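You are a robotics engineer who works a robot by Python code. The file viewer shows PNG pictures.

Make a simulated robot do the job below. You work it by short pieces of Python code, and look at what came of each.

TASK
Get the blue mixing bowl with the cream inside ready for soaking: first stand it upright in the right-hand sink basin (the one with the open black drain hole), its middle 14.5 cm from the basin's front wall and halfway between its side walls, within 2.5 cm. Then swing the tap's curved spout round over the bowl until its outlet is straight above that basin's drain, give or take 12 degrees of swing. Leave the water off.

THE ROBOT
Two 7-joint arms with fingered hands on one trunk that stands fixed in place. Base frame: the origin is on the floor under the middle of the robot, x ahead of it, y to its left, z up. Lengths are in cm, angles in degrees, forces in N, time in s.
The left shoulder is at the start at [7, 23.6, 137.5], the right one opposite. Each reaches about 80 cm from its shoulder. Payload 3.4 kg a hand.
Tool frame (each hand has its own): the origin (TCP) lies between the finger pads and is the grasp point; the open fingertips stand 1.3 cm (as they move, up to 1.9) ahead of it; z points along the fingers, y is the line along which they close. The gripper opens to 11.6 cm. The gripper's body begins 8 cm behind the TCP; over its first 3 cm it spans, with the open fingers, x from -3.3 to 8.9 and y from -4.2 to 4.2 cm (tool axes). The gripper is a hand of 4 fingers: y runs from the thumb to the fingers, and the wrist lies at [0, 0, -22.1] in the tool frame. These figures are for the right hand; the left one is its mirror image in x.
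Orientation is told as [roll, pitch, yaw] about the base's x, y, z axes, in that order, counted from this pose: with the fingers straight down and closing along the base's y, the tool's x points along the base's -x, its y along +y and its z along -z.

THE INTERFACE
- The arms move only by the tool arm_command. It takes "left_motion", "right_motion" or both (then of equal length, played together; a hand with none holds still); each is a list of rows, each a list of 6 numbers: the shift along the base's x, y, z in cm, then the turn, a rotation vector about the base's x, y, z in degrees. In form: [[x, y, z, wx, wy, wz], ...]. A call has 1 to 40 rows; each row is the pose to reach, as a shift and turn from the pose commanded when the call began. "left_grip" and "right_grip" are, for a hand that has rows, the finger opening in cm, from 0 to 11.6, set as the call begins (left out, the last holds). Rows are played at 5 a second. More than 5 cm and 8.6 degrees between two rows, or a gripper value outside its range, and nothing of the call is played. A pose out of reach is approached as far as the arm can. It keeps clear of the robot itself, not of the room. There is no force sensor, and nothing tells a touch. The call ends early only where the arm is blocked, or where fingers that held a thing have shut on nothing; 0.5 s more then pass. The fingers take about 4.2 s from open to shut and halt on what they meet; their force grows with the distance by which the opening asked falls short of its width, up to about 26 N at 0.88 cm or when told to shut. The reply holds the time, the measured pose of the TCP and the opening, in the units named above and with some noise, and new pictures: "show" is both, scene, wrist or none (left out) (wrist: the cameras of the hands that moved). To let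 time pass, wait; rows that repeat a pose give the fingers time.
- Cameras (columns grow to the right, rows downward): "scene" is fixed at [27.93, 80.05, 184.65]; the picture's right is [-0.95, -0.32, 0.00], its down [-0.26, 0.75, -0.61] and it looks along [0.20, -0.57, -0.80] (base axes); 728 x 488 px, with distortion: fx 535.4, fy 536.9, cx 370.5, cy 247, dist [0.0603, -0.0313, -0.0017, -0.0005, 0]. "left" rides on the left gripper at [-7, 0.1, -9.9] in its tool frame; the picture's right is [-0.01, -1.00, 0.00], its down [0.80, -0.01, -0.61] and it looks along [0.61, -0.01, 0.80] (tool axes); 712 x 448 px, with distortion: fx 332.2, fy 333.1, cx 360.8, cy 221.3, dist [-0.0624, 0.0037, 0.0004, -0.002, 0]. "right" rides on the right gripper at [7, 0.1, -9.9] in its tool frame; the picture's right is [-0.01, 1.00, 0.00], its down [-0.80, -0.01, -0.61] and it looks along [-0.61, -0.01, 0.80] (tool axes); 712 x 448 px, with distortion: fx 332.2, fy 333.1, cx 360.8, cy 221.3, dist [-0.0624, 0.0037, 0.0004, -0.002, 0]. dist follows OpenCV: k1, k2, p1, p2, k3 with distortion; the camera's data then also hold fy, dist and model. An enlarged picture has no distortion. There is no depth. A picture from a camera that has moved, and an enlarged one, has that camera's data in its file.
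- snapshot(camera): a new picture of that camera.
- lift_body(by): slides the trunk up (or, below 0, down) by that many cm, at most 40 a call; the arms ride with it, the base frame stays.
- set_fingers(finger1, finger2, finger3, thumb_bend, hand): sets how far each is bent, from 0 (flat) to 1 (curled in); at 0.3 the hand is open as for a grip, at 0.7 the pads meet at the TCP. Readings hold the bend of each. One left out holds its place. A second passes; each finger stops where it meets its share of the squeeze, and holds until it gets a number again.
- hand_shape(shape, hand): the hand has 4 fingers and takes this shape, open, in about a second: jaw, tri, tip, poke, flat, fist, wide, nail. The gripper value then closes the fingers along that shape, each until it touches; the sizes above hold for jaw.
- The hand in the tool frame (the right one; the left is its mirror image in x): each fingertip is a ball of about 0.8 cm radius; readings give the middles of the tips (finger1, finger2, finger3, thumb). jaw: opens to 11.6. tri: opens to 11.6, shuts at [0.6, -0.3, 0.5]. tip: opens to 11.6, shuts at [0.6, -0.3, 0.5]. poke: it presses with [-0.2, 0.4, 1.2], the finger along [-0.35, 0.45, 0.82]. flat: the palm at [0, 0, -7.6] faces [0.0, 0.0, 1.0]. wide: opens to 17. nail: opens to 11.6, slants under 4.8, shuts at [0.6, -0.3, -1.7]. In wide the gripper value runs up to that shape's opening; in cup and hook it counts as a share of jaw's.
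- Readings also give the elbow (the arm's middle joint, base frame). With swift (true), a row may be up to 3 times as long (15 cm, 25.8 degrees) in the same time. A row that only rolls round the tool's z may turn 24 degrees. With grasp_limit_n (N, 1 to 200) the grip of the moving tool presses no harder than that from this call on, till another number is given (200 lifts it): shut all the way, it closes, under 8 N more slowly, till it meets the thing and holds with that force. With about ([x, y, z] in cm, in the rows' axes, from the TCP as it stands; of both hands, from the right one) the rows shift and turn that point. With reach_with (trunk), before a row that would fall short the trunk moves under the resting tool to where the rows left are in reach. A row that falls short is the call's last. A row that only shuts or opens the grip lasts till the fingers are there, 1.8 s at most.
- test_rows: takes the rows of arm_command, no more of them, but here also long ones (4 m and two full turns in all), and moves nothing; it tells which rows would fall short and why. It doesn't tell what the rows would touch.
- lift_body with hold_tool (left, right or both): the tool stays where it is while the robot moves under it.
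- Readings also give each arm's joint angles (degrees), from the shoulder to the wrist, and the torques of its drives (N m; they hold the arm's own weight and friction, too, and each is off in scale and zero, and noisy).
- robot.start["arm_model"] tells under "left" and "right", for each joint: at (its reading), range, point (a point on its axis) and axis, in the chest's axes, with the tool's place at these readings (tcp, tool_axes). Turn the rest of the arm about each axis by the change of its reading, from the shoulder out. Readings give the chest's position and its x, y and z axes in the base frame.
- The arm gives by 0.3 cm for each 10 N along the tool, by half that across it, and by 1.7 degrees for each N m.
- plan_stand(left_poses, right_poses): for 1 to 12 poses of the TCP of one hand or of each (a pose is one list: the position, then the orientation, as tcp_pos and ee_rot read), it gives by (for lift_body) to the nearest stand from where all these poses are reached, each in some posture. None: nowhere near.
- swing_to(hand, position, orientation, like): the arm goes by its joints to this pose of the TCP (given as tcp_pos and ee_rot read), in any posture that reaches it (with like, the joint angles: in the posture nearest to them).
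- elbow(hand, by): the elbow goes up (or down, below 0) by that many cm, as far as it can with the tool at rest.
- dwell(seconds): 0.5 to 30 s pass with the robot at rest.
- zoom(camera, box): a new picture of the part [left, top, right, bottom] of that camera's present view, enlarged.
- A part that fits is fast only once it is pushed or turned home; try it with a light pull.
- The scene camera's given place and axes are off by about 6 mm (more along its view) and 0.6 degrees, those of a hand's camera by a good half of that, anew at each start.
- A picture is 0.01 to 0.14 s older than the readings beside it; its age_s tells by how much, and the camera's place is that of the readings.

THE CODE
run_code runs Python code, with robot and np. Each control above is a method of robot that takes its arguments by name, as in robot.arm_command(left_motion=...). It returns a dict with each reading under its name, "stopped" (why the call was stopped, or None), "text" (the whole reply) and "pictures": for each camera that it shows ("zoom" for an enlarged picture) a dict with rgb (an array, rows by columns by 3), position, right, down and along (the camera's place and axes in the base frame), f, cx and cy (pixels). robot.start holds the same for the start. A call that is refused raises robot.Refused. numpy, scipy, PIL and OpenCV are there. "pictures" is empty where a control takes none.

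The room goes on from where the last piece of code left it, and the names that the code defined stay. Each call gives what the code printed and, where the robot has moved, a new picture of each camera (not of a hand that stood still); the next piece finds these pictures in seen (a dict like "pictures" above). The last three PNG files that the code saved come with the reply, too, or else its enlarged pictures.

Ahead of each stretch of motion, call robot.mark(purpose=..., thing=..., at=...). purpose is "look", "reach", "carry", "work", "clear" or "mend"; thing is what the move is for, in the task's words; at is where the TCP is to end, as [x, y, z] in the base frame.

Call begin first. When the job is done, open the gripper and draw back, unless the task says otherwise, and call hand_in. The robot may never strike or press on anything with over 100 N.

Request:
begin()

```text
The code runs in /workdir/runs/start0.
clock: 0.0
left_tcp_pos: [33.35, 41.84, 133.42]
left_ee_rot: [0.5, 0.2, 0.3]
left_width: 11.58
left_shape: jaw
left_bend: [0.3, 0.3, 0.3, 0.3]
left_fingertips: [[-1.89, 6.62, 0.52], [1.94, 6.68, 0.52], [1.92, -6.58, 0.55], [-1.81, -6.56, 0.48]]
left_joint angles: [20.1, 116.6, -7.4, 108.5, -61.2, 95.9, -76.3]
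left_joint torques: [2.99, 8.74, 5.62, -2.98, 0.1, 0.03, 0.01]
left_elbow: [5.53, 48.14, 149.54]
right_tcp_pos: [27.99, 3.45, 135.85]
right_ee_rot: [-0.3, -0.6, 0.0]
right_width: 11.6
right_shape: jaw
right_bend: [0.3, 0.3, 0.3, 0.3]
right_fingertips: [[1.87, 6.51, 0.45], [-1.93, 6.6, 0.42], [-1.91, -6.58, 0.51], [1.94, -6.57, 0.47]]
right_joint angles: [113.1, 6.1, -74.8, 99.4, 116.5, -103.3, 9.5]
right_joint torques: [8.99, 0.56, 4.84, -2.31, 0.04, -0.06, 0.08]
right_elbow: [32.09, -23.97, 149.17]
trunk travel left (down, up): [-88.2, 5.8]
chest position: [-1.82, -1.88, 138.23]
chest axes: [[0.9999, 0.0002, 0.0131], [-0.0004, 0.9999, 0.0133], [-0.013, -0.0133, 0.9998]]
at 0 s; pictures: scene, right, left
```

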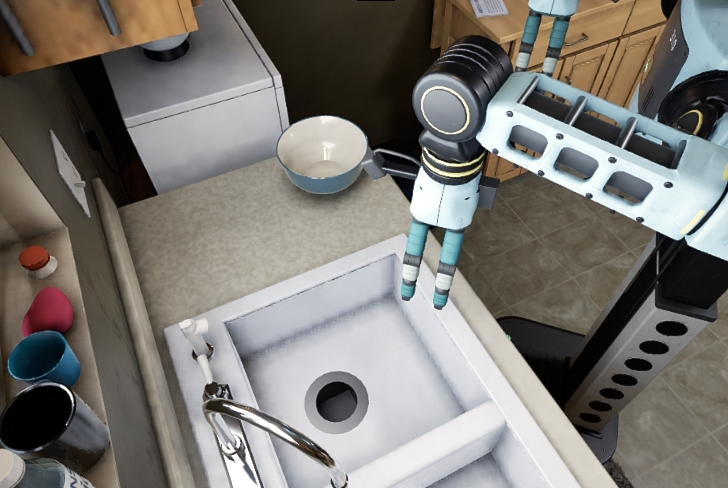

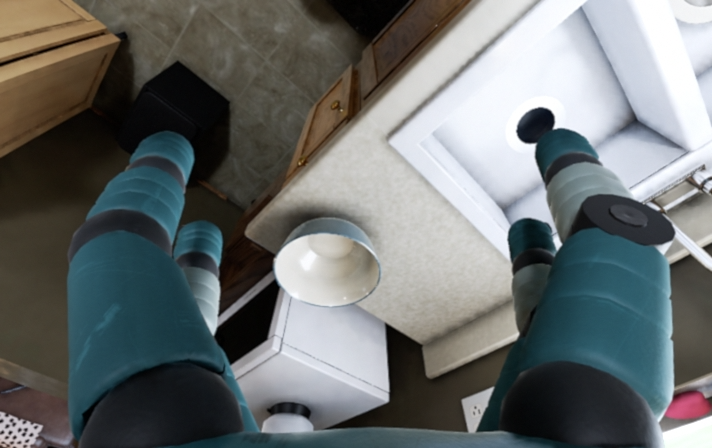

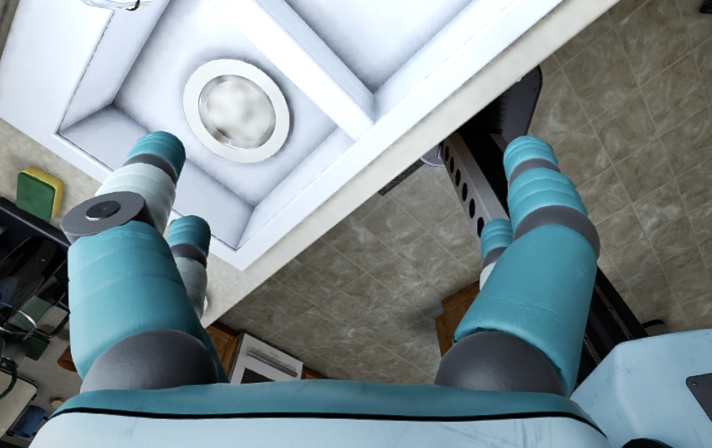

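```python
import numpy as np, cv2, os
from PIL import Image
S=robot.start
print(S.keys())
for k,p in S['pictures'].items():
    print(k,{a:b for a,b in p.items() if a!='rgb'})
    Image.fromarray(p['rgb']).resize((p['rgb'].shape[1]*2,p['rgb'].shape[0]*2),Image.LANCZOS).save(f's0_{k}.png')
print(S['arm_model'])
print(os.getcwd())
```

```text
dict_keys(['stopped', 'text', 'clock', 'left_tcp_pos', 'left_ee_rot', 'left_width', 'left_shape', 'left_bend', 'left_fingertips', 'left_joint angles', 'left_joint torques', 'left_elbow', 'right_tcp_pos', 'right_ee_rot', 'right_width', 'right_shape', 'right_bend', 'right_fingertips', 'right_joint angles', 'right_joint torques', 'right_elbow', 'trunk travel left (down, up)', 'chest position', 'chest axes', 'pictures', 'arm_model'])
scene {'position': array([ 27.93,  80.05, 184.65]), 'right': array([-0.9461, -0.3238,  0.    ]), 'down': array([-0.2577,  0.7528, -0.6057]), 'along': array([ 0.1961, -0.573 , -0.7957]), 'f': 535.4, 'cx': 370.5, 'cy': 247.0, 'fy': 536.9, 'dist': array([ 0.0603, -0.0313, -0.0017, -0.0005,  0.    ]), 'model': 'radial', 'age_s': 0.091}
right {'position': array([ 20.93,   3.64, 145.59]), 'right': array([ 0.0092,  0.9999, -0.0038]), 'down': array([ 0.7887, -0.0049,  0.6148]), 'along': array([ 0.6147, -0.0087, -0.7887]), 'f': 332.2, 'cx': 360.8, 'cy': 221.3, 'fy': 333.1, 'dist': array([-0.0624,  0.0037,  0.0004, -0.002 ,  0.    ]), 'model': 'radial', 'age_s': 0.111}
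left {'position': array([ 40.48,  41.94, 143.33]), 'right': array([ 0.0154, -0.9999, -0.0079]), 'down': array([-0.7927, -0.017 ,  0.6095]), 'along': array([-0.6094, -0.003 , -0.7928]), 'f': 332.2, 'cx': 360.8, 'cy': 221.3, 'fy': 333.1, 'dist': array([-0.0624,  0.0037,  0.0004, -0.002 ,  0.    ]), 'model': 'radial', 'age_s': 0.1}
{'left': {'at': [20.11, 116.55, -7.36, 108.55, -61.22, 95.88, -76.27], 'range': [[-66.0, 170.0], [-23.0, 147.0], [-147.0, 147.0], [2.0, 144.0], [-164.0, 164.0], [-115.0, 115.0], [-172.0, 172.0]], 'point': [[8.78, 18.74, -1.15], [8.78, 25.43, -1.24], [7.56, 32.82, 2.12], [7.51, 50.22, 10.59], [17.42, 50.5, 12.67], [37.45, 45.77, 14.28], [37.28, 45.67, 8.78]], 'axis': [[0.0002, -0.9999, 0.0133], [0.9435, 0.0046, 0.3315], [0.1483, -0.9001, -0.4097], [0.1733, 0.4316, -0.8853], [-0.9703, 0.2291, -0.0782], [0.2316, 0.9725, -0.0244], [0.0293, 0.0181, 0.9994]], 'slides': [False, False, False, False, False, False, False], 'tcp': [36.8, 45.37, -7.85], 'tool_axes': [[-0.9996, -0.0052, 0.0294], [-0.0057, 0.9998, -0.018], [-0.0293, -0.0181, -0.9994]]}, 'right': {'at': [113.07, 6.1, -74.76, 99.45, 116.52, -103.32, 9.48], 'range': [[-66.0, 170.0], [-23.0, 147.0], [-147.0, 147.0], [2.0, 144.0], [-164.0, 164.0], [-115.0, 115.0], [-172.0, 172.0]], 'point': [[8.79, -15.09, -0.7], [8.79, -21.78, -0.61], [16.33, -22.61, 2.5], [33.93, -21.78, 10.52], [35.01, -12.23, 13.7], [31.79, 7.72, 17.9], [31.7, 7.55, 12.4]], 'axis': [[0.0002, -0.9999, 0.0133], [0.3798, -0.0123, -0.925], [0.9199, -0.101, 0.379], [-0.3922, -0.2497, 0.8854], [-0.1561, 0.9666, 0.2034], [0.9863, 0.1638, -0.0212], [-0.0164, -0.0306, -0.9994]], 'slides': [False, False, False, False, False, False, False], 'tcp': [31.43, 7.04, -4.23], 'tool_axes': [[-0.9999, 0.001, 0.0164], [0.0004, 0.9995, -0.0306], [-0.0164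, -0.0306, -0.9994]]}}
/workdir/runs/start0
at 0 s; pictures: s0_scene.png, s0_right.png, s0_left.png
```

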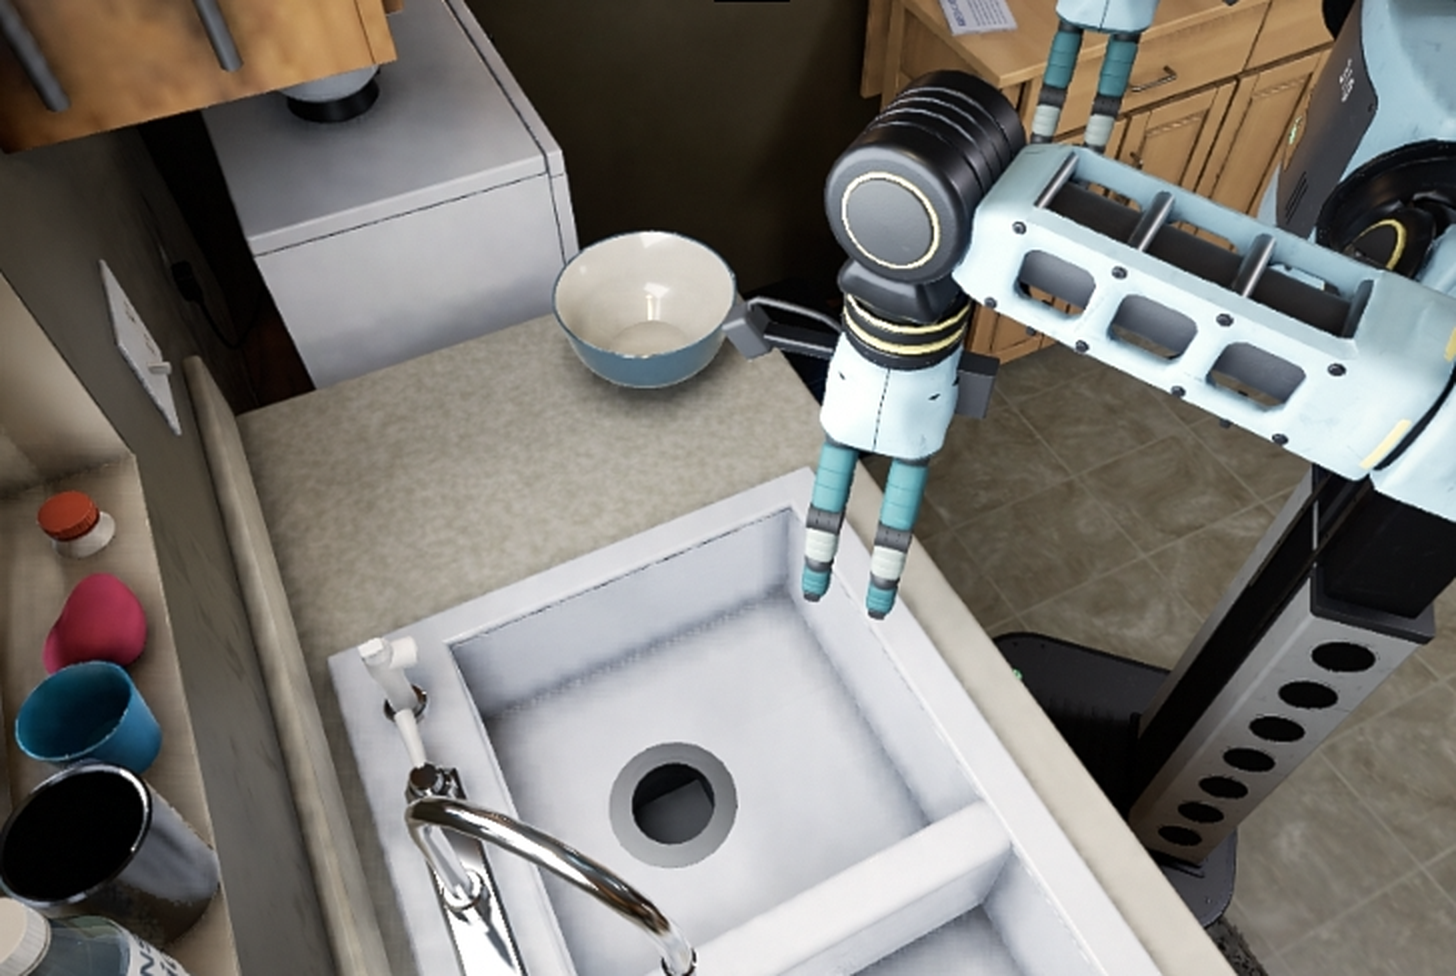

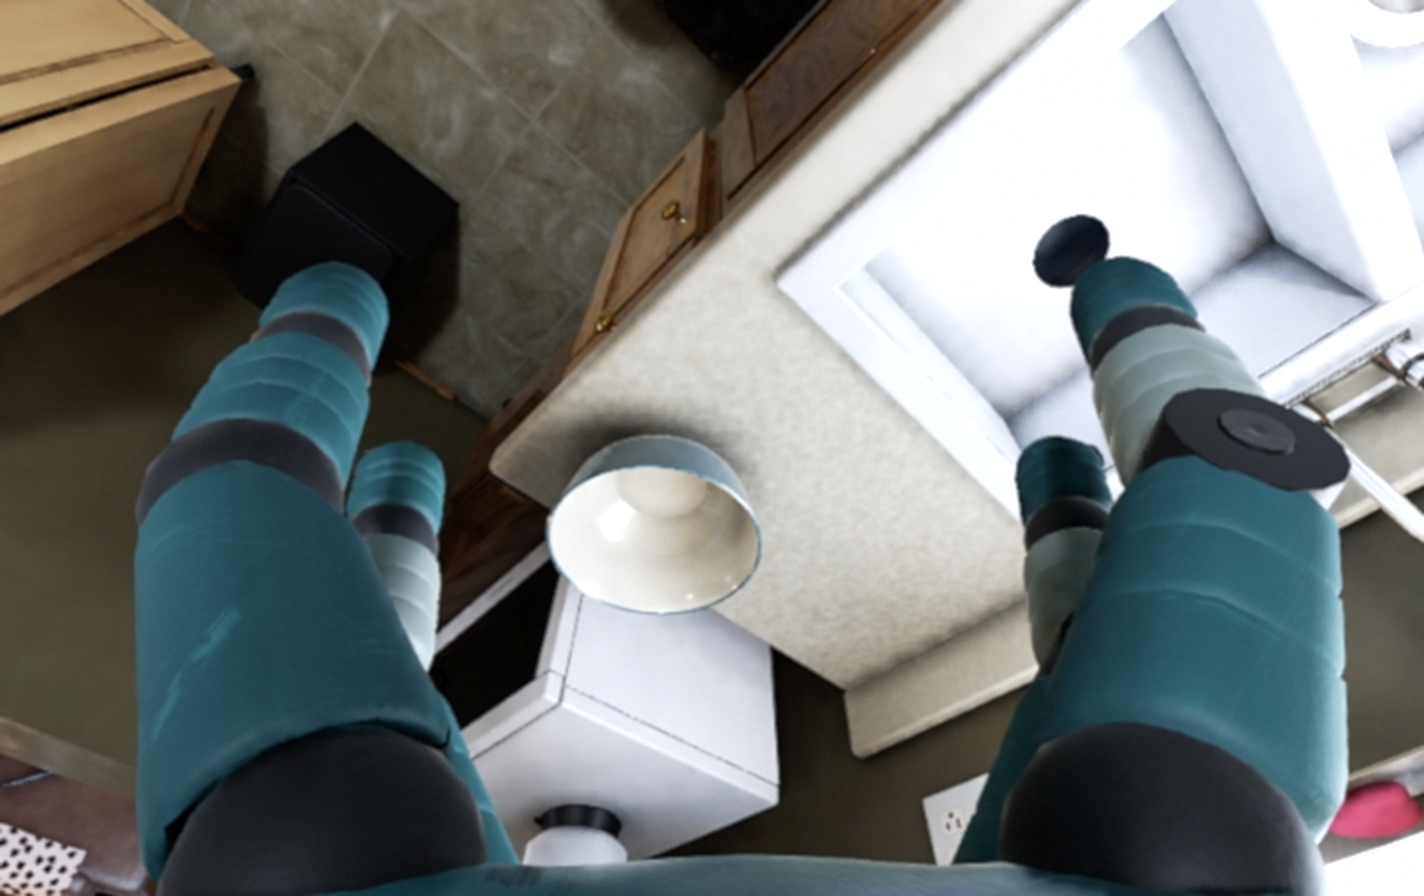

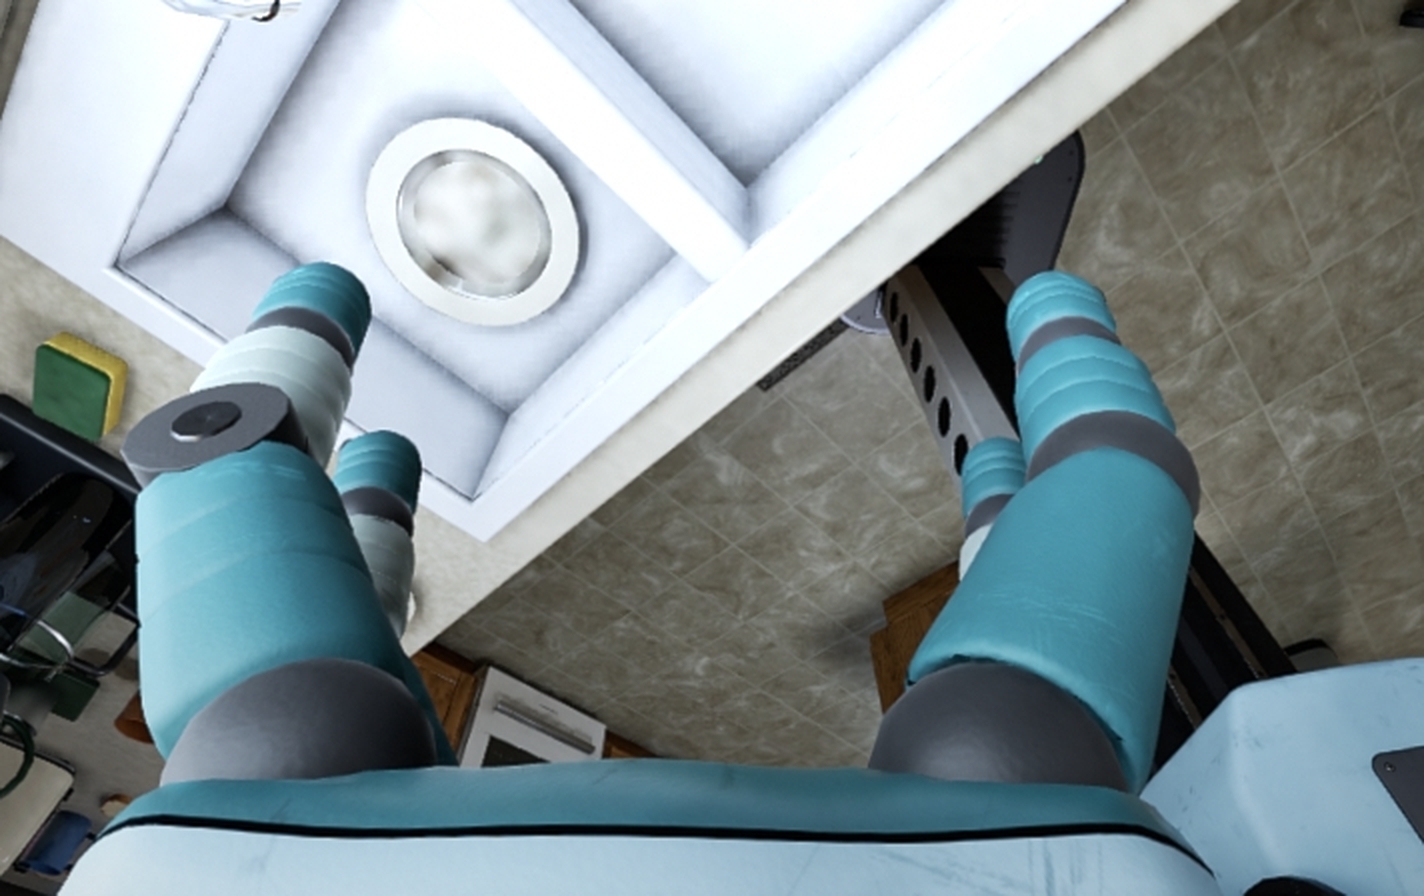

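```python
def ray(p,u,v):
    fy=p.get('fy',p['f'])
    if p.get('dist') is not None and np.any(p['dist']):
        K=np.array([[p['f'],0,p['cx']],[0,fy,p['cy']],[0,0,1.]])
        x,y=cv2.undistortPointsIter(np.array([[[u,v]]],float),K,np.array(p['dist'],float),None,None,(3,100,1e-9))[0,0]
    else:
        x=(u-p['cx'])/p['f']; y=(v-p['cy'])/fy
    d=np.array(p['along'])+x*np.array(p['right'])+y*np.array(p['down'])
    return np.array(p['position'],float),d/np.linalg.norm(d)
def proj(p,P):
    P=np.atleast_2d(np.array(P,float))-np.array(p['position'])
    c=np.stack([P@p['right'],P@p['down'],P@p['along']],1)
    K=np.array([[p['f'],0,p['cx']],[0,p.get('fy',p['f']),p['cy']],[0,0,1.]])
    d=p.get('dist'); d=np.zeros(5) if d is None else np.array(d,float)
    return cv2.projectPoints(c,np.zeros(3),np.zeros(3),K,d)[0][:,0]
def onz(p,u,v,z):
    o,d=ray(p,u,v); return o+d*(z-o[2])/d[2]
def tri(*obs):
    A=np.zeros((3,3));b=np.zeros(3);rs=[]
    for p,u,v in obs:
        o,d=ray(p,u,v);M=np.eye(3)-np.outer(d,d);A+=M;b+=M@o;rs.append((o,M))
    X=np.linalg.solve(A,b)
    return X.round(2),[round(float(np.linalg.norm(M@(X-o))),2) for o,M in rs]
P0=S['pictures']
Z={}
def zm(name,cam,box):
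    r=robot.zoom(camera=cam,box=box); p=r['pictures']['zoom']; Z[name]=p
    Image.fromarray(p['rgb']).save(name+'.png'); print(name,p['rgb'].shape,{a:b for a,b in p.items() if a!='rgb'}); return p
zm('sc_bowl','scene',[250,100,400,200]); zm('r_bowl','right',[250,205,410,315]); zm('sc_tap','scene',[150,308,420,488])
sc,R,L=P0['scene'],P0['right'],P0['left']
print('sink outer corner',tri((sc,404,233.5),(R,388,140.5)))
print('drain',tri((sc,336.5,402),(R,535.5,125)))
print('counter back corner',tri((sc,118,208),(R,422,344)))
```

```text
sc_bowl (485, 728, 3) {'position': array([ 27.93,  80.05, 184.65]), 'right': array([-0.9461, -0.3238,  0.    ]), 'down': array([-0.2577,  0.7528, -0.6057]), 'along': array([ 0.1961, -0.573 , -0.7957]), 'f': 2607.3, 'cx': 584.2, 'cy': 710.9, 'age_s': 0.091}
r_bowl (449, 712, 3) {'position': array([ 20.93,   3.64, 145.59]), 'right': array([ 0.0092,  0.9999, -0.0038]), 'down': array([ 0.7887, -0.0049,  0.6148]), 'along': array([ 0.6147, -0.0087, -0.7887]), 'f': 1346.6, 'cx': 482.2, 'cy': 66.1, 'age_s': 0.111}
sc_tap (485, 728, 3) {'position': array([ 27.93,  80.05, 184.65]), 'right': array([-0.9461, -0.3238,  0.    ]), 'down': array([-0.2577,  0.7528, -0.6057]), 'along': array([ 0.1961, -0.573 , -0.7957]), 'f': 1455.4, 'cx': 593.4, 'cy': -163.3, 'age_s': 0.091}
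sink outer corner (array([44.83,  7.86, 92.61]), [0.01, 0.01])
drain (array([48.58, 42.14, 75.35]), [0.17, 0.17])
counter back corner (array([109.48,  20.8 ,  91.02]), [0.04, 0.04])
at 0 s; pictures: sc_bowl.png, r_bowl.png, sc_tap.png
```

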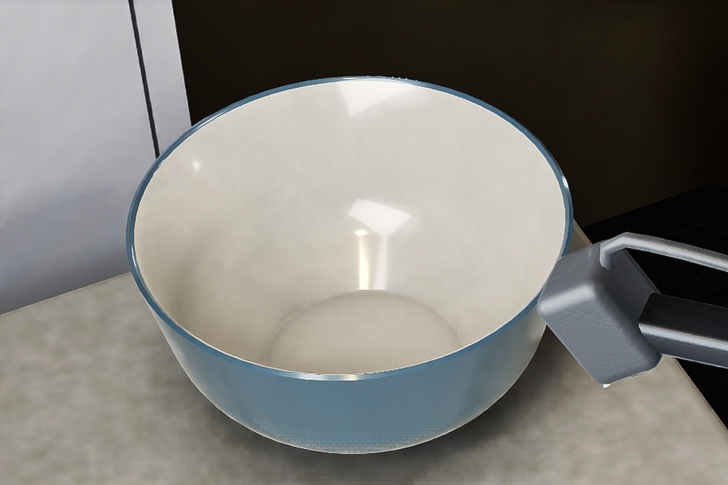

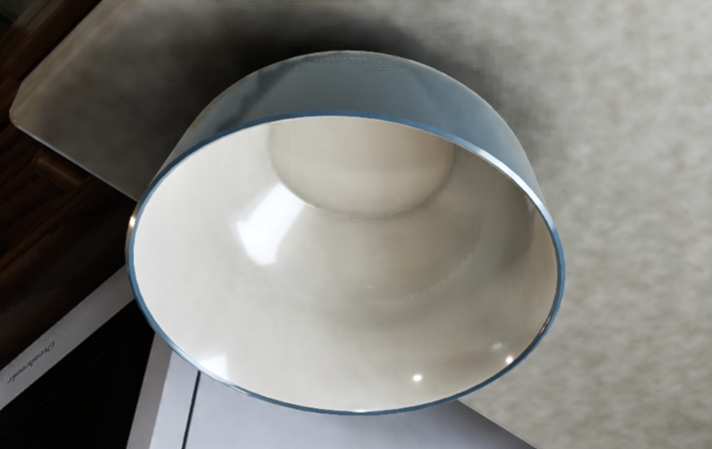

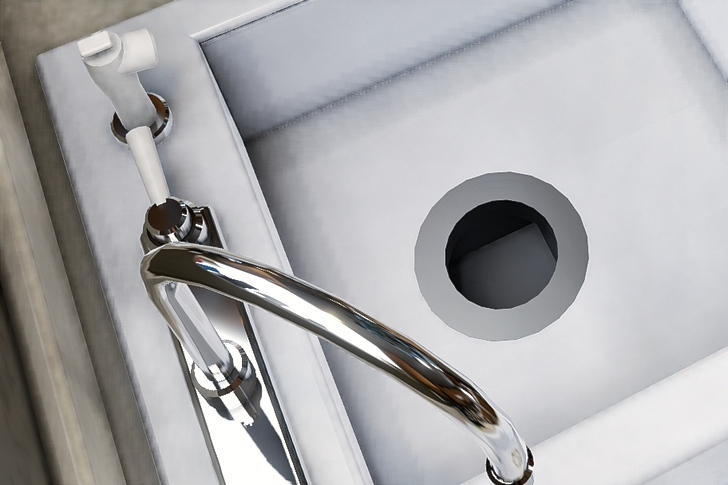

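```python
zm('sc_basin','scene',[190,220,560,488]); zm('r_basin','right',[380,0,712,260]); zm('l_top','left',[0,0,400,280])
```

```text
sc_basin (485, 728, 3) {'position': array([ 27.93,  80.05, 184.65]), 'right': array([-0.9461, -0.3238,  0.    ]), 'down': array([-0.2577,  0.7528, -0.6057]), 'along': array([ 0.1961, -0.573 , -0.7957]), 'f': 979.6, 'cx': 355.7, 'cy': 49.2, 'age_s': 0.091}
r_basin (449, 712, 3) {'position': array([ 20.93,   3.64, 145.59]), 'right': array([ 0.0092,  0.9999, -0.0038]), 'down': array([ 0.7887, -0.0049,  0.6148]), 'along': array([ 0.6147, -0.0087, -0.7887]), 'f': 511.4, 'cx': 81.0, 'cy': 384.5, 'age_s': 0.111}
l_top (449, 712, 3) {'position': array([ 40.48,  41.94, 143.33]), 'right': array([ 0.0154, -0.9999, -0.0079]), 'down': array([-0.7927, -0.017 ,  0.6095]), 'along': array([-0.6094, -0.003 , -0.7928]), 'f': 480.4, 'cx': 592.5, 'cy': 357.6, 'age_s': 0.1}
at 0 s; pictures: sc_basin.png, r_basin.png, l_top.png
```

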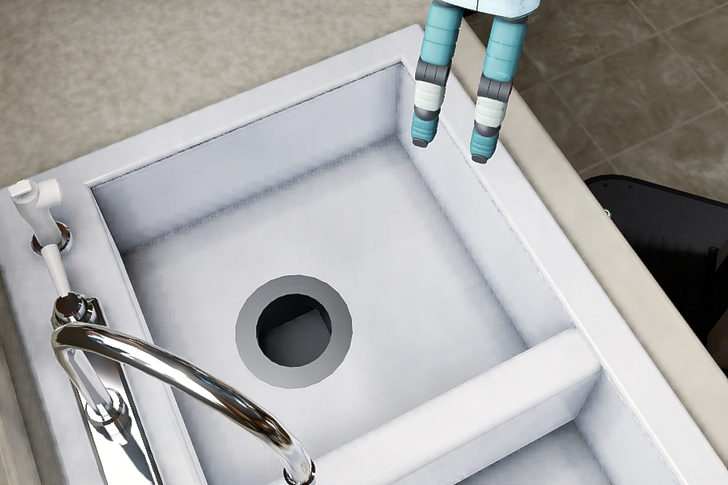

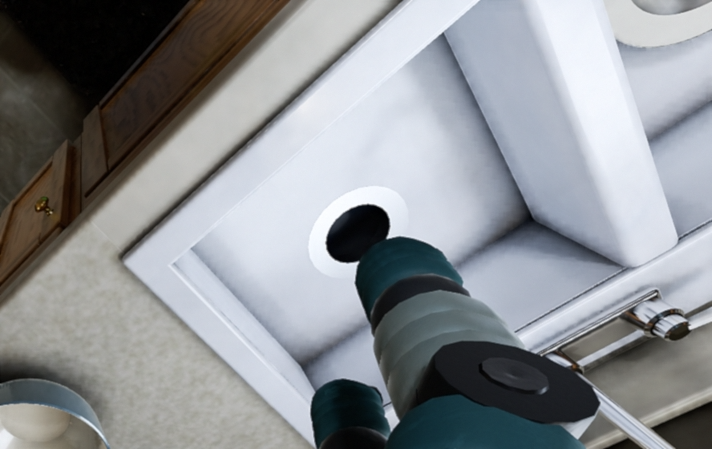

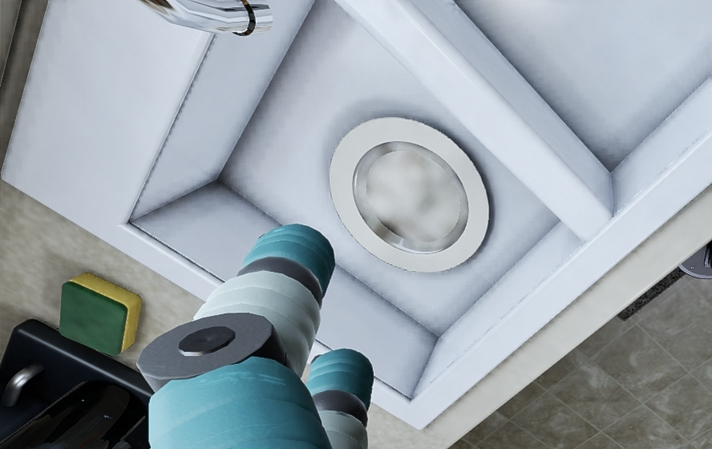

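```python
sb,rb,lt=Z['sc_basin'],Z['r_basin'],Z['l_top']
print('outer FR',tri((sb,416,24),(rb,122,260)))
print('inner FR top',tri((sb,401,62),(rb,172,264)))
print('drain',tri((sb,294,330.5),(rb,357.5,233)))
print('divider front right top',tri((sb,575,327),(lt,613,215)))
print('divider front left top',tri((sb,603,368),(lt,585,243)))
print('floor FL',tri((sb,529,349),(lt,611,171)))
print('outlet',tri((sb,299,476),(lt,247,18)))
for z in (92.5,):
  for n,p,u,v in [('FR',sb,401,62),('BR',sb,90,187),('FL',sb,575,327),('back edge',sb,208,482),('front edge',sb,683,484),('oFR',sb,416,24),('o front',sb,727,467),('rFR',rb,172,264),('r BL',rb,628,268),('r front',rb,478,1),('r back',rb,516,333),('l FL',lt,613,215),('l front',lt,412,399),('l BLL',lt,129,222),('l back',lt,213,37)]:
    print(n,onz(p,u,v,z).round(2))
for z in (75.4,):
  for n,p,u,v in [('fFR',sb,397,137),('f right',sb,125,252),('fFL',sb,529,349),('r fBL',rb,531,218),('r fleft',rb,444,34),('r fBR',rb,303,368),('l fFL',lt,611,171),('l ffront',lt,711,76)]:
    print(n,onz(p,u,v,z).round(2))
```

```text
outer FR (array([44.95,  7.74, 92.48]), [0.06, 0.06])
inner FR top (array([45.29, 13.42, 92.21]), [0.23, 0.23])
drain (array([48.57, 42.11, 75.45]), [0.18, 0.18])
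divider front right top (array([20.11, 39.33, 92.15]), [0.84, 0.84])
divider front left top (array([16.77, 42.4 , 92.06]), [0.81, 0.81])
floor FL (array([23.17, 39.77, 85.23]), [0.38, 0.38])
outlet (array([ 38.39,  63.54, 107.06]), [0.31, 0.31])
FR [45.01 13.76 92.5 ]
BR [71.5  40.37 92.5 ]
FL [19.47 38.9  92.5 ]
back edge [47.42 63.45 92.5 ]
front edge [ 7.64 50.01 92.5 ]
oFR [45.    7.72 92.5 ]
o front [ 4.11 47.29 92.5 ]
rFR [45.39 13.32 92.5 ]
r BL [46.25 64.08 92.5 ]
r front [22.22 36.32 92.5 ]
r back [54.7  56.01 92.5 ]
l FL [20.99 39.82 92.5 ]
l front [-6.64 67.53 92.5 ]
l BLL [19.21 93.26 92.5 ]
l back [36.54 75.94 92.5 ]
fFR [45.04 13.32 75.4 ]
f right [71.29 39.62 75.4 ]
fFL [22.35 35.52 75.4 ]
r fBL [46.82 65.38 75.4 ]
r fleft [25.6  44.41 75.4 ]
r fBR [72.33 40.5  75.4 ]
l fFL [20.63 39.64 75.4 ]
l ffront [32.17 27.81 75.4 ]
at 0 s; pictures: none, as the robot has not moved
```

```python
from scipy.optimize import least_squares
from scipy.spatial.transform import Rotation as Rot
a,b=Z['sc_bowl'],Z['r_bowl']
pa=[(126,240),(135,197),(160,155),(200,121),(260,92),(350,76),(420,81),(490,104),(545,147),(569,190),(573,220),(564,260),(530,311),(470,348),(400,372),(330,380),(260,371),(200,345),(155,308),(133,272)]
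pb=[(126,250),(133,212),(160,174),(200,145),(260,120),(330,111),(400,118),(470,144),(525,183),(555,225),(565,270),(555,318),(520,362),(460,397),(400,412),(350,415),(290,408),(230,388),(175,350),(140,303)]
def res(q):
    r=[]
    for p,pts in((a,pa),(b,pb)):
        for u,v in pts:
            X=onz(p,u,v,q[2]); r.append(np.hypot(X[0]-q[0],X[1]-q[1])-q[3])
    return r
f=least_squares(res,[65,-3,102,10]); print(f.x,np.round(f.fun,2))
bowl=f.x.copy()
def circ(c,r,n=120):
    t=np.linspace(0,2*np.pi,n); return np.stack([c[0]+r*np.cos(t),c[1]+r*np.sin(t),np.full(n,c[2])],1)
def draw(p,curves,name,sc_=2):
    im=cv2.resize(np.ascontiguousarray(p['rgb']),None,fx=sc_,fy=sc_,interpolation=cv2.INTER_CUBIC)
    cols=[(255,0,0),(0,200,0),(0,0,255),(255,0,255),(255,160,0),(0,200,200)]
    for i,c in enumerate(curves):
        uv=(proj(p,c)+.5)*sc_-.5
        if len(uv)==1: cv2.circle(im,tuple(np.round(uv[0]).astype(int).tolist()),3,cols[i%6],-1)
        else: cv2.polylines(im,[np.round(uv*16).astype(np.int32)],False,cols[i%6],1,cv2.LINE_AA,4)
    Image.fromarray(im).save(name)
# inner floor circle
pa=[(268,360),(285,325),(320,299),(370,290),(420,302),(450,325),(461,345)]
pb=[(269,135),(276,175),(310,205),(360,217),(410,208),(445,180),(455,148)]
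f2=least_squares(res,[65,-3,93,5]); print(f2.x,np.round(f2.fun,2))
cs=[circ(bowl[:3],bowl[3])]+[circ([bowl[0],bowl[1],bowl[2]-d],r) for d,r in[(3,9.5),(5,8.8),(7,7.7),(9,6),(10,4.8)]]
draw(a,cs,'a.png');draw(b,cs,'b.png')
```

```text
[ 67.99326675  -3.43685927 101.58790019  10.33603052] [ 0.14  0.09  0.15  0.16  0.18  0.16  0.14  0.13  0.06  0.05  0.01 -0.06
 -0.02 -0.22 -0.16 -0.02  0.04 -0.02  0.02  0.09 -0.08 -0.   -0.05 -0.1
 -0.    0.05  0.1   0.07  0.11  0.12  0.05  0.01 -0.09 -0.15 -0.18 -0.16
 -0.12 -0.09 -0.19 -0.22]
[67.93344056 -3.40344434 92.55765544  4.85124783] [-0.04 -0.04  0.13  0.1  -0.04 -0.07 -0.04 -0.02  0.03  0.01 -0.08 -0.08
 -0.    0.14]
at 0 s; pictures: a.png, b.png
```

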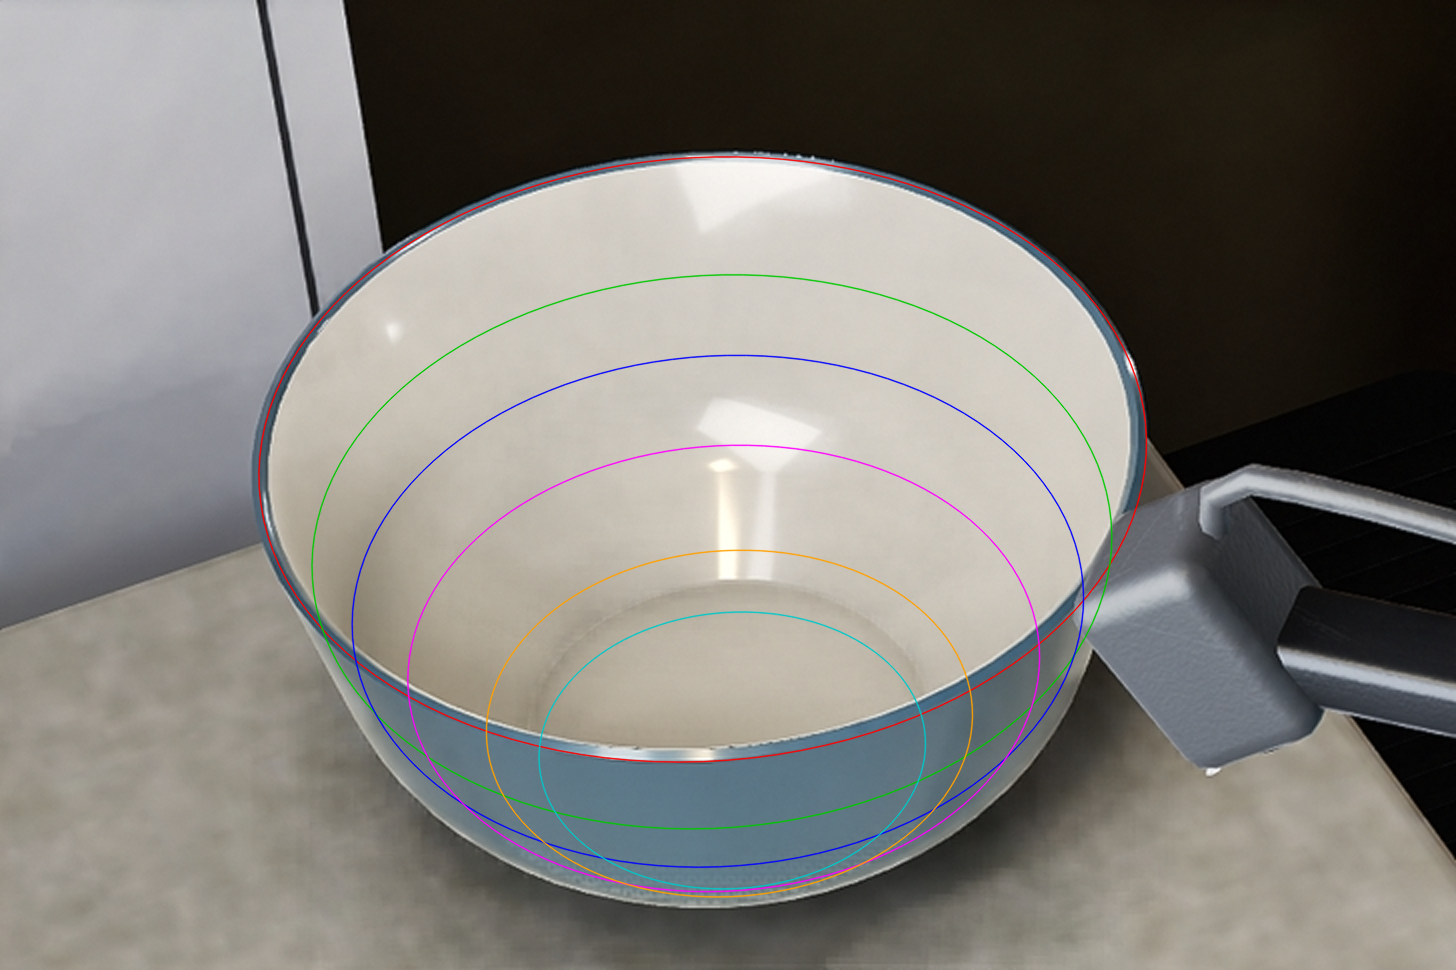

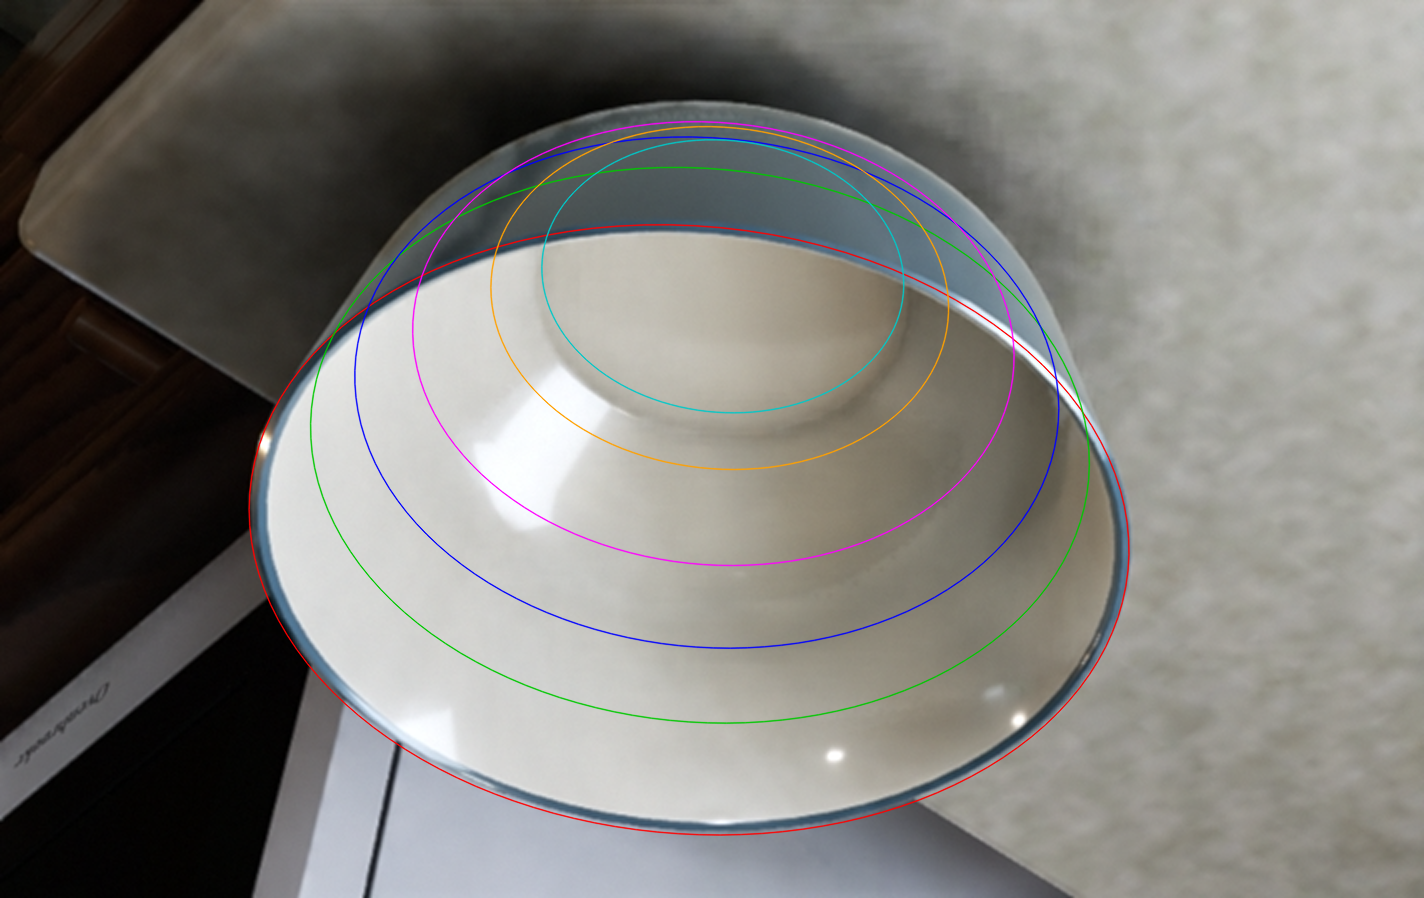

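```python
R0=np.diag([-1.,1,-1])
def Rof(e): return Rot.from_euler('xyz',e,degrees=True).as_matrix()@R0
def eof(M): return Rot.from_matrix(M@R0.T).as_euler('xyz',degrees=True)
Rr=Rof(S['right_ee_rot']);tp=np.array(S['right_tcp_pos'])
for n,u,v in [('tip',325,310),('dj',312,355),('mj',240,490),('pj',325,870),('tip2',1130,310),('dj2',1145,350),('mj2',1235,480),('pj2',1160,860)]:
    o,d=ray(R,u/2,v/2);o=Rr.T@(o-tp);d=Rr.T@d;print(n,(o+d*(1.9-o[0])/d[0]).round(2))
zm('sc_tap2','scene',[170,360,370,488]); zm('r_tap','right',[600,130,712,290]); zm('l_tap','left',[40,0,200,60])
```

```text
tip [ 1.9  -6.93  0.79]
dj [ 1.9  -6.35 -0.82]
mj [ 1.9  -5.64 -4.03]
pj [ 1.9  -2.69 -8.09]
tip2 [1.9  7.25 0.54]
dj2 [ 1.9   6.78 -0.87]
mj2 [ 1.9   6.29 -4.  ]
pj2 [ 1.9   3.21 -8.08]
sc_tap2 (485, 728, 3) {'position': array([ 27.93,  80.05, 184.65]), 'right': array([-0.9461, -0.3238,  0.    ]), 'down': array([-0.2577,  0.7528, -0.6057]), 'along': array([ 0.1961, -0.573 , -0.7957]), 'f': 1967.6, 'cx': 729.7, 'cy': -400.7, 'age_s': 0.091}
r_tap (449, 712, 3) {'position': array([ 20.93,   3.64, 145.59]), 'right': array([ 0.0092,  0.9999, -0.0038]), 'down': array([ 0.7887, -0.0049,  0.6148]), 'along': array([ 0.6147, -0.0087, -0.7887]), 'f': 854.6, 'cx': -342.4, 'cy': 257.0, 'age_s': 0.111}
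l_tap (449, 712, 3) {'position': array([ 40.48,  41.94, 143.33]), 'right': array([ 0.0154, -0.9999, -0.0079]), 'down': array([-0.7927, -0.017 ,  0.6095]), 'along': array([-0.6094, -0.003 , -0.7928]), 'f': 1272.3, 'cx': 1344.4, 'cy': 989.8, 'age_s': 0.1}
at 0 s; pictures: sc_tap2.png, r_tap.png, l_tap.png
```

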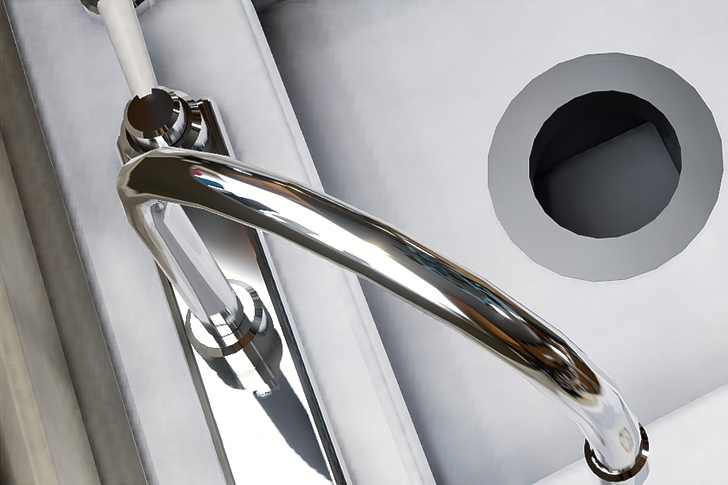

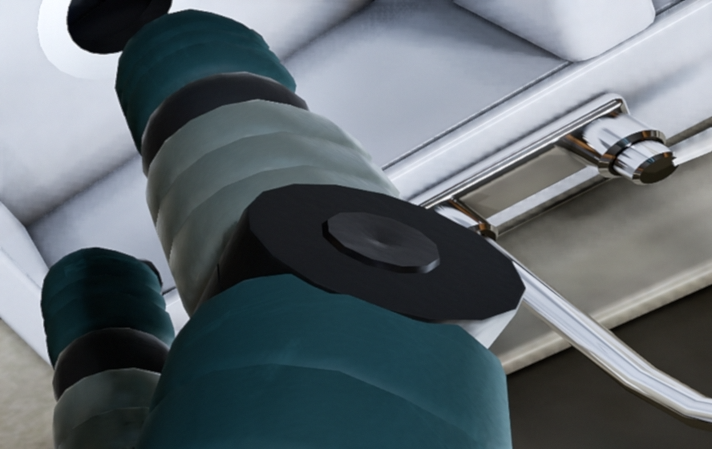

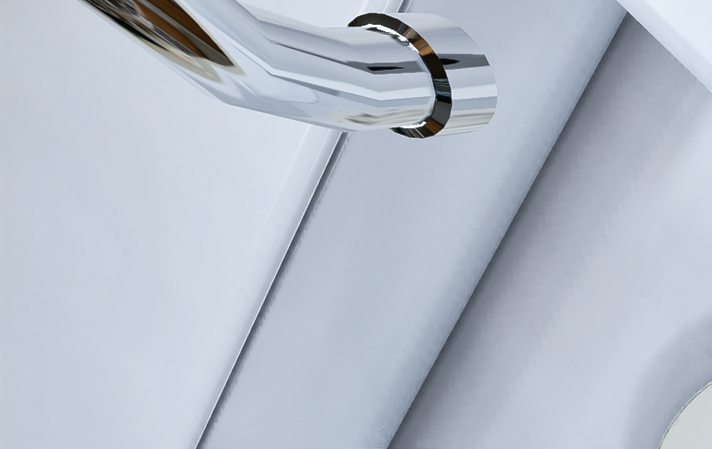

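```python
pa=[(126,240),(135,197),(160,155),(200,121),(260,92),(350,76),(420,81),(490,104),(545,147),(569,190),(573,220),(564,260),(530,311),(470,348),(400,372),(330,380),(260,371),(200,345),(155,308),(133,272)]
pb=[(126,250),(133,212),(160,174),(200,145),(260,120),(330,111),(400,118),(470,144),(525,183),(555,225),(565,270),(555,318),(520,362),(460,397),(400,412),(350,415),(290,408),(230,388),(175,350),(140,303)]
sa=[(155,317),(170,348),(186,378),(210,404),(250,430),(300,448),(355,454),(420,444),(470,422),(510,390),(535,353),(545,328)]
sb_=[(160,170),(185,133),(215,99),(250,74),(300,55),(350,50),(400,56),(450,77),(490,108),(520,147),(540,190)]
for p,rim,sil in((a,pa,sa),(b,pb,sb_)):
    f=least_squares(lambda q:[np.hypot(*(onz(p,u,v,101.5)[:2]-q[:2]))-q[2] for u,v in rim],[68,-3,10]).x
    print(f.round(2),[(d,round(min(np.hypot(*(onz(p,u,v,101.5-d)[:2]-f[:2])) for u,v in sil),2)) for d in range(1,11)])
st,rt,ltp=Z['sc_tap2'],Z['r_tap'],Z['l_tap']
print('collar',tri((st,220,316),(rt,482,232)))
print('outlet ring',tri((st,617,451),(ltp,400,75)))
def pose(r,h='left'): return np.array(r[h+'_tcp_pos'],float),Rof(r[h+'_ee_rot'])
def rows_from(cur,poses):
    return [list(map(float,np.r_[p-cur[0],Rot.from_matrix(M@cur[1].T).as_rotvec(degrees=True)])) for p,M in poses]
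def grasp_pose(c,zrim,phi,tau=20,r=9.25,d=3.8):
    u=np.array([np.cos(np.radians(phi)),np.sin(np.radians(phi)),0])
    return np.array([c[0],c[1],zrim-d])+r*u,Rof([-tau,0,phi-90])
cur=pose(S)
for phi in (135,145,155):
    g=grasp_pose(bowl,101.5,phi); pre=(g[0]-9*g[1][:,2],g[1])
    pl=grasp_pose([42.7,36.3],85.4,95)
    r=robot.test_rows(left_motion=rows_from(cur,[pre,g,(g[0]+[0,0,7],g[1]),(pl[0]+[0,0,23],pl[1]),pl]))
    print(phi,g[0],r['text'])
```

```text
[68.13 -3.62 10.4 ] [(1, np.float64(10.28)), (2, np.float64(9.99)), (3, np.float64(9.8)), (4, np.float64(9.59)), (5, np.float64(9.3)), (6, np.float64(9.01)), (7, np.float64(8.38)), (8, np.float64(7.47)), (9, np.float64(6.54)), (10, np.float64(5.61))]
[67.98 -3.37 10.31] [(1, np.float64(10.12)), (2, np.float64(9.88)), (3, np.float64(9.61)), (4, np.float64(9.42)), (5, np.float64(9.09)), (6, np.float64(8.72)), (7, np.float64(8.19)), (8, np.float64(7.49)), (9, np.float64(6.73)), (10, np.float64(5.97))]
collar (array([57.67, 61.54, 96.56]), [0.35, 0.35])
outlet ring (array([ 38.51,  63.55, 107.87]), [0.51, 0.51])
135 [61.45252903  3.10387846 97.7       ] left hand would fall short: row 1, 2, 3, 4, 5 (row 1: joint 1, 2 at its end (1 is at the shoulder); short by 11.2 cm and 10.0 degrees; another posture of the arm reaches the last pose; with reach_with the robot looks for a place from which the rows are in reach)
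left fingertips at the last pose, as now bent (base frame): [[43.5, 51.9, 78.6], [39.7, 51.6, 78.6], [40.8, 39.2, 83.1], [44.6, 39.6, 83.1]]
145 [60.41611034  1.86872277 97.7       ] left hand would fall short: row 1, 2, 3, 4, 5 (row 1: joint 1, 2 at its end (1 is at the shoulder); short by 11.4 cm and 13.0 degrees; another posture of the arm reaches the last pose; with reach_with the robot looks for a place from which the rows are in reach)
left fingertips at the last pose, as now bent (base frame): [[43.5, 51.9, 78.6], [39.7, 51.6, 78.6], [40.8, 39.2, 83.1], [44.6, 39.6, 83.1]]
155 [59.60991972  0.47235965 97.7       ] left hand would fall short: row 1, 2, 3, 4, 5 (row 1: joint 1, 2 at its end (1 is at the shoulder); short by 12.4 cm and 15.0 degrees; another posture of the arm reaches the last pose; with reach_with the robot looks for a place from which the rows are in reach)
left fingertips at the last pose, as now bent (base frame): [[43.5, 51.9, 78.6], [39.7, 51.6, 78.6], [40.8, 39.2, 83.1], [44.6, 39.6, 83.1]]
at 0 s; pictures: scene
```

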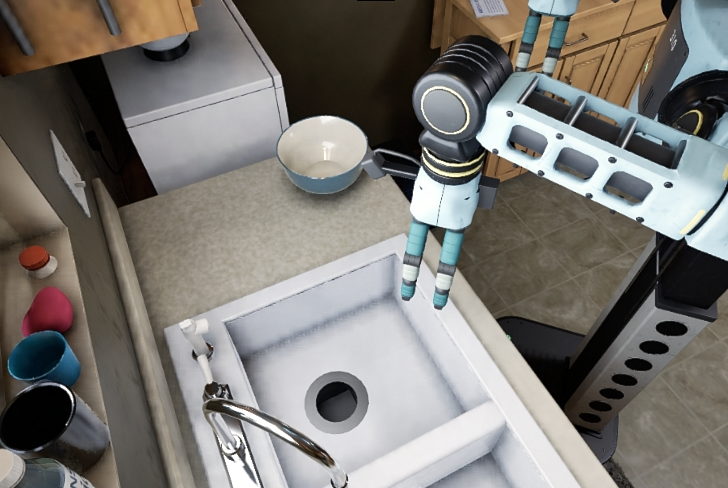

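```python
AM=S['arm_model']
def fk(h,q,r=S,dz=0):
    m=AM[h];M=np.eye(3);t=np.zeros(3);pts=[];axs=[]
    for i in range(7):
        p=np.array(m['point'][i]);ax=np.array(m['axis'][i]);ax=ax/np.linalg.norm(ax)
        pts.append(M@p+t);axs.append(M@ax)
        Q=Rot.from_rotvec(ax*np.radians(q[i]-m['at'][i])).as_matrix()
        t=M@(p-Q@p)+t;M=M@Q
    C=np.array(r['chest axes']).T;c=np.array(r['chest position'])+[0,0,dz]
    T=np.array(m['tool_axes']).T
    return C@(M@np.array(m['tcp'])+t)+c,C@M@T,np.array(pts)@C.T+c
print(fk('left',S['left_joint angles']));print(fk('right',S['right_joint angles']))
def ik(h,P,q0,r=S,dz=0,w=0.002):
    rg=np.array(AM[h]['range'])
    def f(q):
        p,M,_=fk(h,q,r,dz)
        return np.r_[p-P[0],Rot.from_matrix(M@P[1].T).as_rotvec(degrees=True)*.5,w*(q-q0)]
    s=least_squares(f,np.clip(q0,rg[:,0]+.1,rg[:,1]-.1),bounds=(rg[:,0],rg[:,1]),max_nfev=60)
    return s.x,np.linalg.norm(s.fun[:6])
np.set_printoptions(suppress=True,precision=2,linewidth=160)
for phi in (140,155):
    g=grasp_pose(bowl,101.5,phi,tau=17); pre=(g[0]-9*g[1][:,2],g[1]); pl=grasp_pose([42.7,36.3],85.4,95,tau=17)
    for n,P in(('pre',pre),('g',g),('up',(pl[0]+[0,0,23],pl[1])),('pl',pl)):
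        q,e=ik('left',P,np.array([60,15,-60,50,-90,70,-20.]));print(phi,n,q,round(e,2),fk('left',q)[2][[3,5]].ravel())
    print(robot.plan_stand(left_poses=[list(map(float,np.r_[P[0],eof(P[1])])) for P in (pre,g,pl)])['text'])
```

```text
(array([ 35.04478161,  43.63212749, 131.4712419 ]), array([[-0.99986129, -0.00667066, -0.01712296],
       [-0.00659661,  0.9999346 , -0.00454082],
       [ 0.01705753, -0.004484  , -0.99981223]]), array([[  6.966576  ,  16.875177  , 137.44449   ],
       [  6.96506983,  23.565705  , 137.44348476],
       [  5.69695614,  30.90683109, 140.89135601],
       [  5.5265977 ,  48.18613298, 149.60286427],
       [ 15.40901125,  48.45262982, 151.81206544],
       [ 35.42514253,  43.73188853, 153.61037404],
       [ 35.32215793,  43.70649552, 148.1079927 ]]))
(array([ 29.69328202,   5.22947386, 134.50855945]), array([[-1.00001333,  0.00186946, -0.00291214],
       [ 0.00204451,  0.99980735, -0.01719106],
       [ 0.00280437, -0.01718203, -0.99982543]]), array([[  6.984257  , -16.957423  , 137.444592  ],
       [  6.98576248, -23.647951  , 137.44559629],
       [ 14.48323581, -24.51772365, 140.646635  ],
       [ 31.97336612, -23.7904376 , 148.91403163],
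       [ 33.01722296, -14.28359937, 152.23207049],
       [ 29.75461875,   5.6125594 , 156.6479695 ],
       [ 29.73884538,   5.5163528 , 151.14561022]]))
140 pre [  66.45   18.05  -71.65   70.89 -117.16   75.35    9.02] 0.0 [ 31.93  29.46 127.54  53.94   8.35 127.48]
140 g [  63.06    6.67  -76.15   48.09 -116.98   62.66    0.64] 0.0 [ 31.78  23.98 125.6   55.95   6.66 118.88]
140 up [ 47.66  83.06 -63.85  86.25 -76.07  72.32 -87.63] 0.0 [ 12.14  50.4  134.43  41.33  51.96 125.77]
140 pl [  31.61   47.19  -54.52   37.66  -84.32   59.56 -113.03] 0.0 [ 19.01  42.04 121.03  41.33  51.97 102.78]
by: -20.0
155 pre [  64.81   14.5   -71.64   74.62 -125.17   79.23   30.74] 0.0 [ 31.92  27.79 126.7   51.36   4.31 127.48]
155 g [  61.66    4.84  -76.55   52.55 -125.64   65.32   23.61] 0.0 [ 31.47  23.1  124.98  53.75   3.2  118.88]
155 up [ 47.66  83.06 -63.85  86.25 -76.07  72.32 -87.63] 0.0 [ 12.14  50.4  134.43  41.33  51.96 125.77]
155 pl [  31.61   47.19  -54.52   37.66  -84.32   59.56 -113.03] 0.0 [ 19.01  42.04 121.03  41.33  51.97 102.78]
by: -20.0
at 0 s; pictures: scene
```

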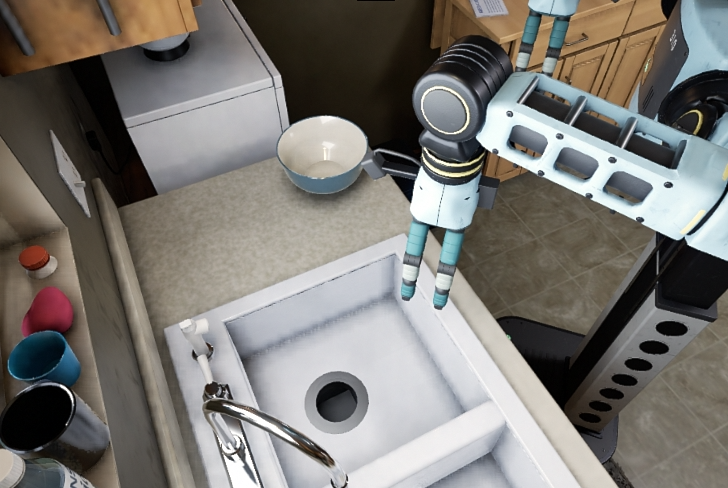

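```python
p=zm('sc_hand','scene',[350,130,530,320])
cs=[]
for P in (pose(S),fk('left',S['left_joint angles'])[:2]):
    tips=np.array(S['left_fingertips'])@P[1].T+P[0]
    cs.append(np.r_[tips,tips[:1]])
    cs.append(np.array([P[0]+P[1]@np.array([-7,0.1,-9.9]),P[0]+P[1]@np.array([0,0,-9.9]),P[0]+P[1]@np.array([0,0,-22.1])]))
draw(p,cs,'a.png')
r=robot.snapshot(camera='scene');print(r['text'])
```

```text
sc_hand (485, 728, 3) {'position': array([ 27.93,  80.05, 184.65]), 'right': array([-0.95, -0.32,  0.  ]), 'down': array([-0.26,  0.75, -0.61]), 'along': array([ 0.2 , -0.57, -0.8 ]), 'f': 1375.0, 'cx': 186.4, 'cy': 298.4, 'age_s': 0.091}
taken
at 0 s; pictures: sc_hand.png, a.png
```

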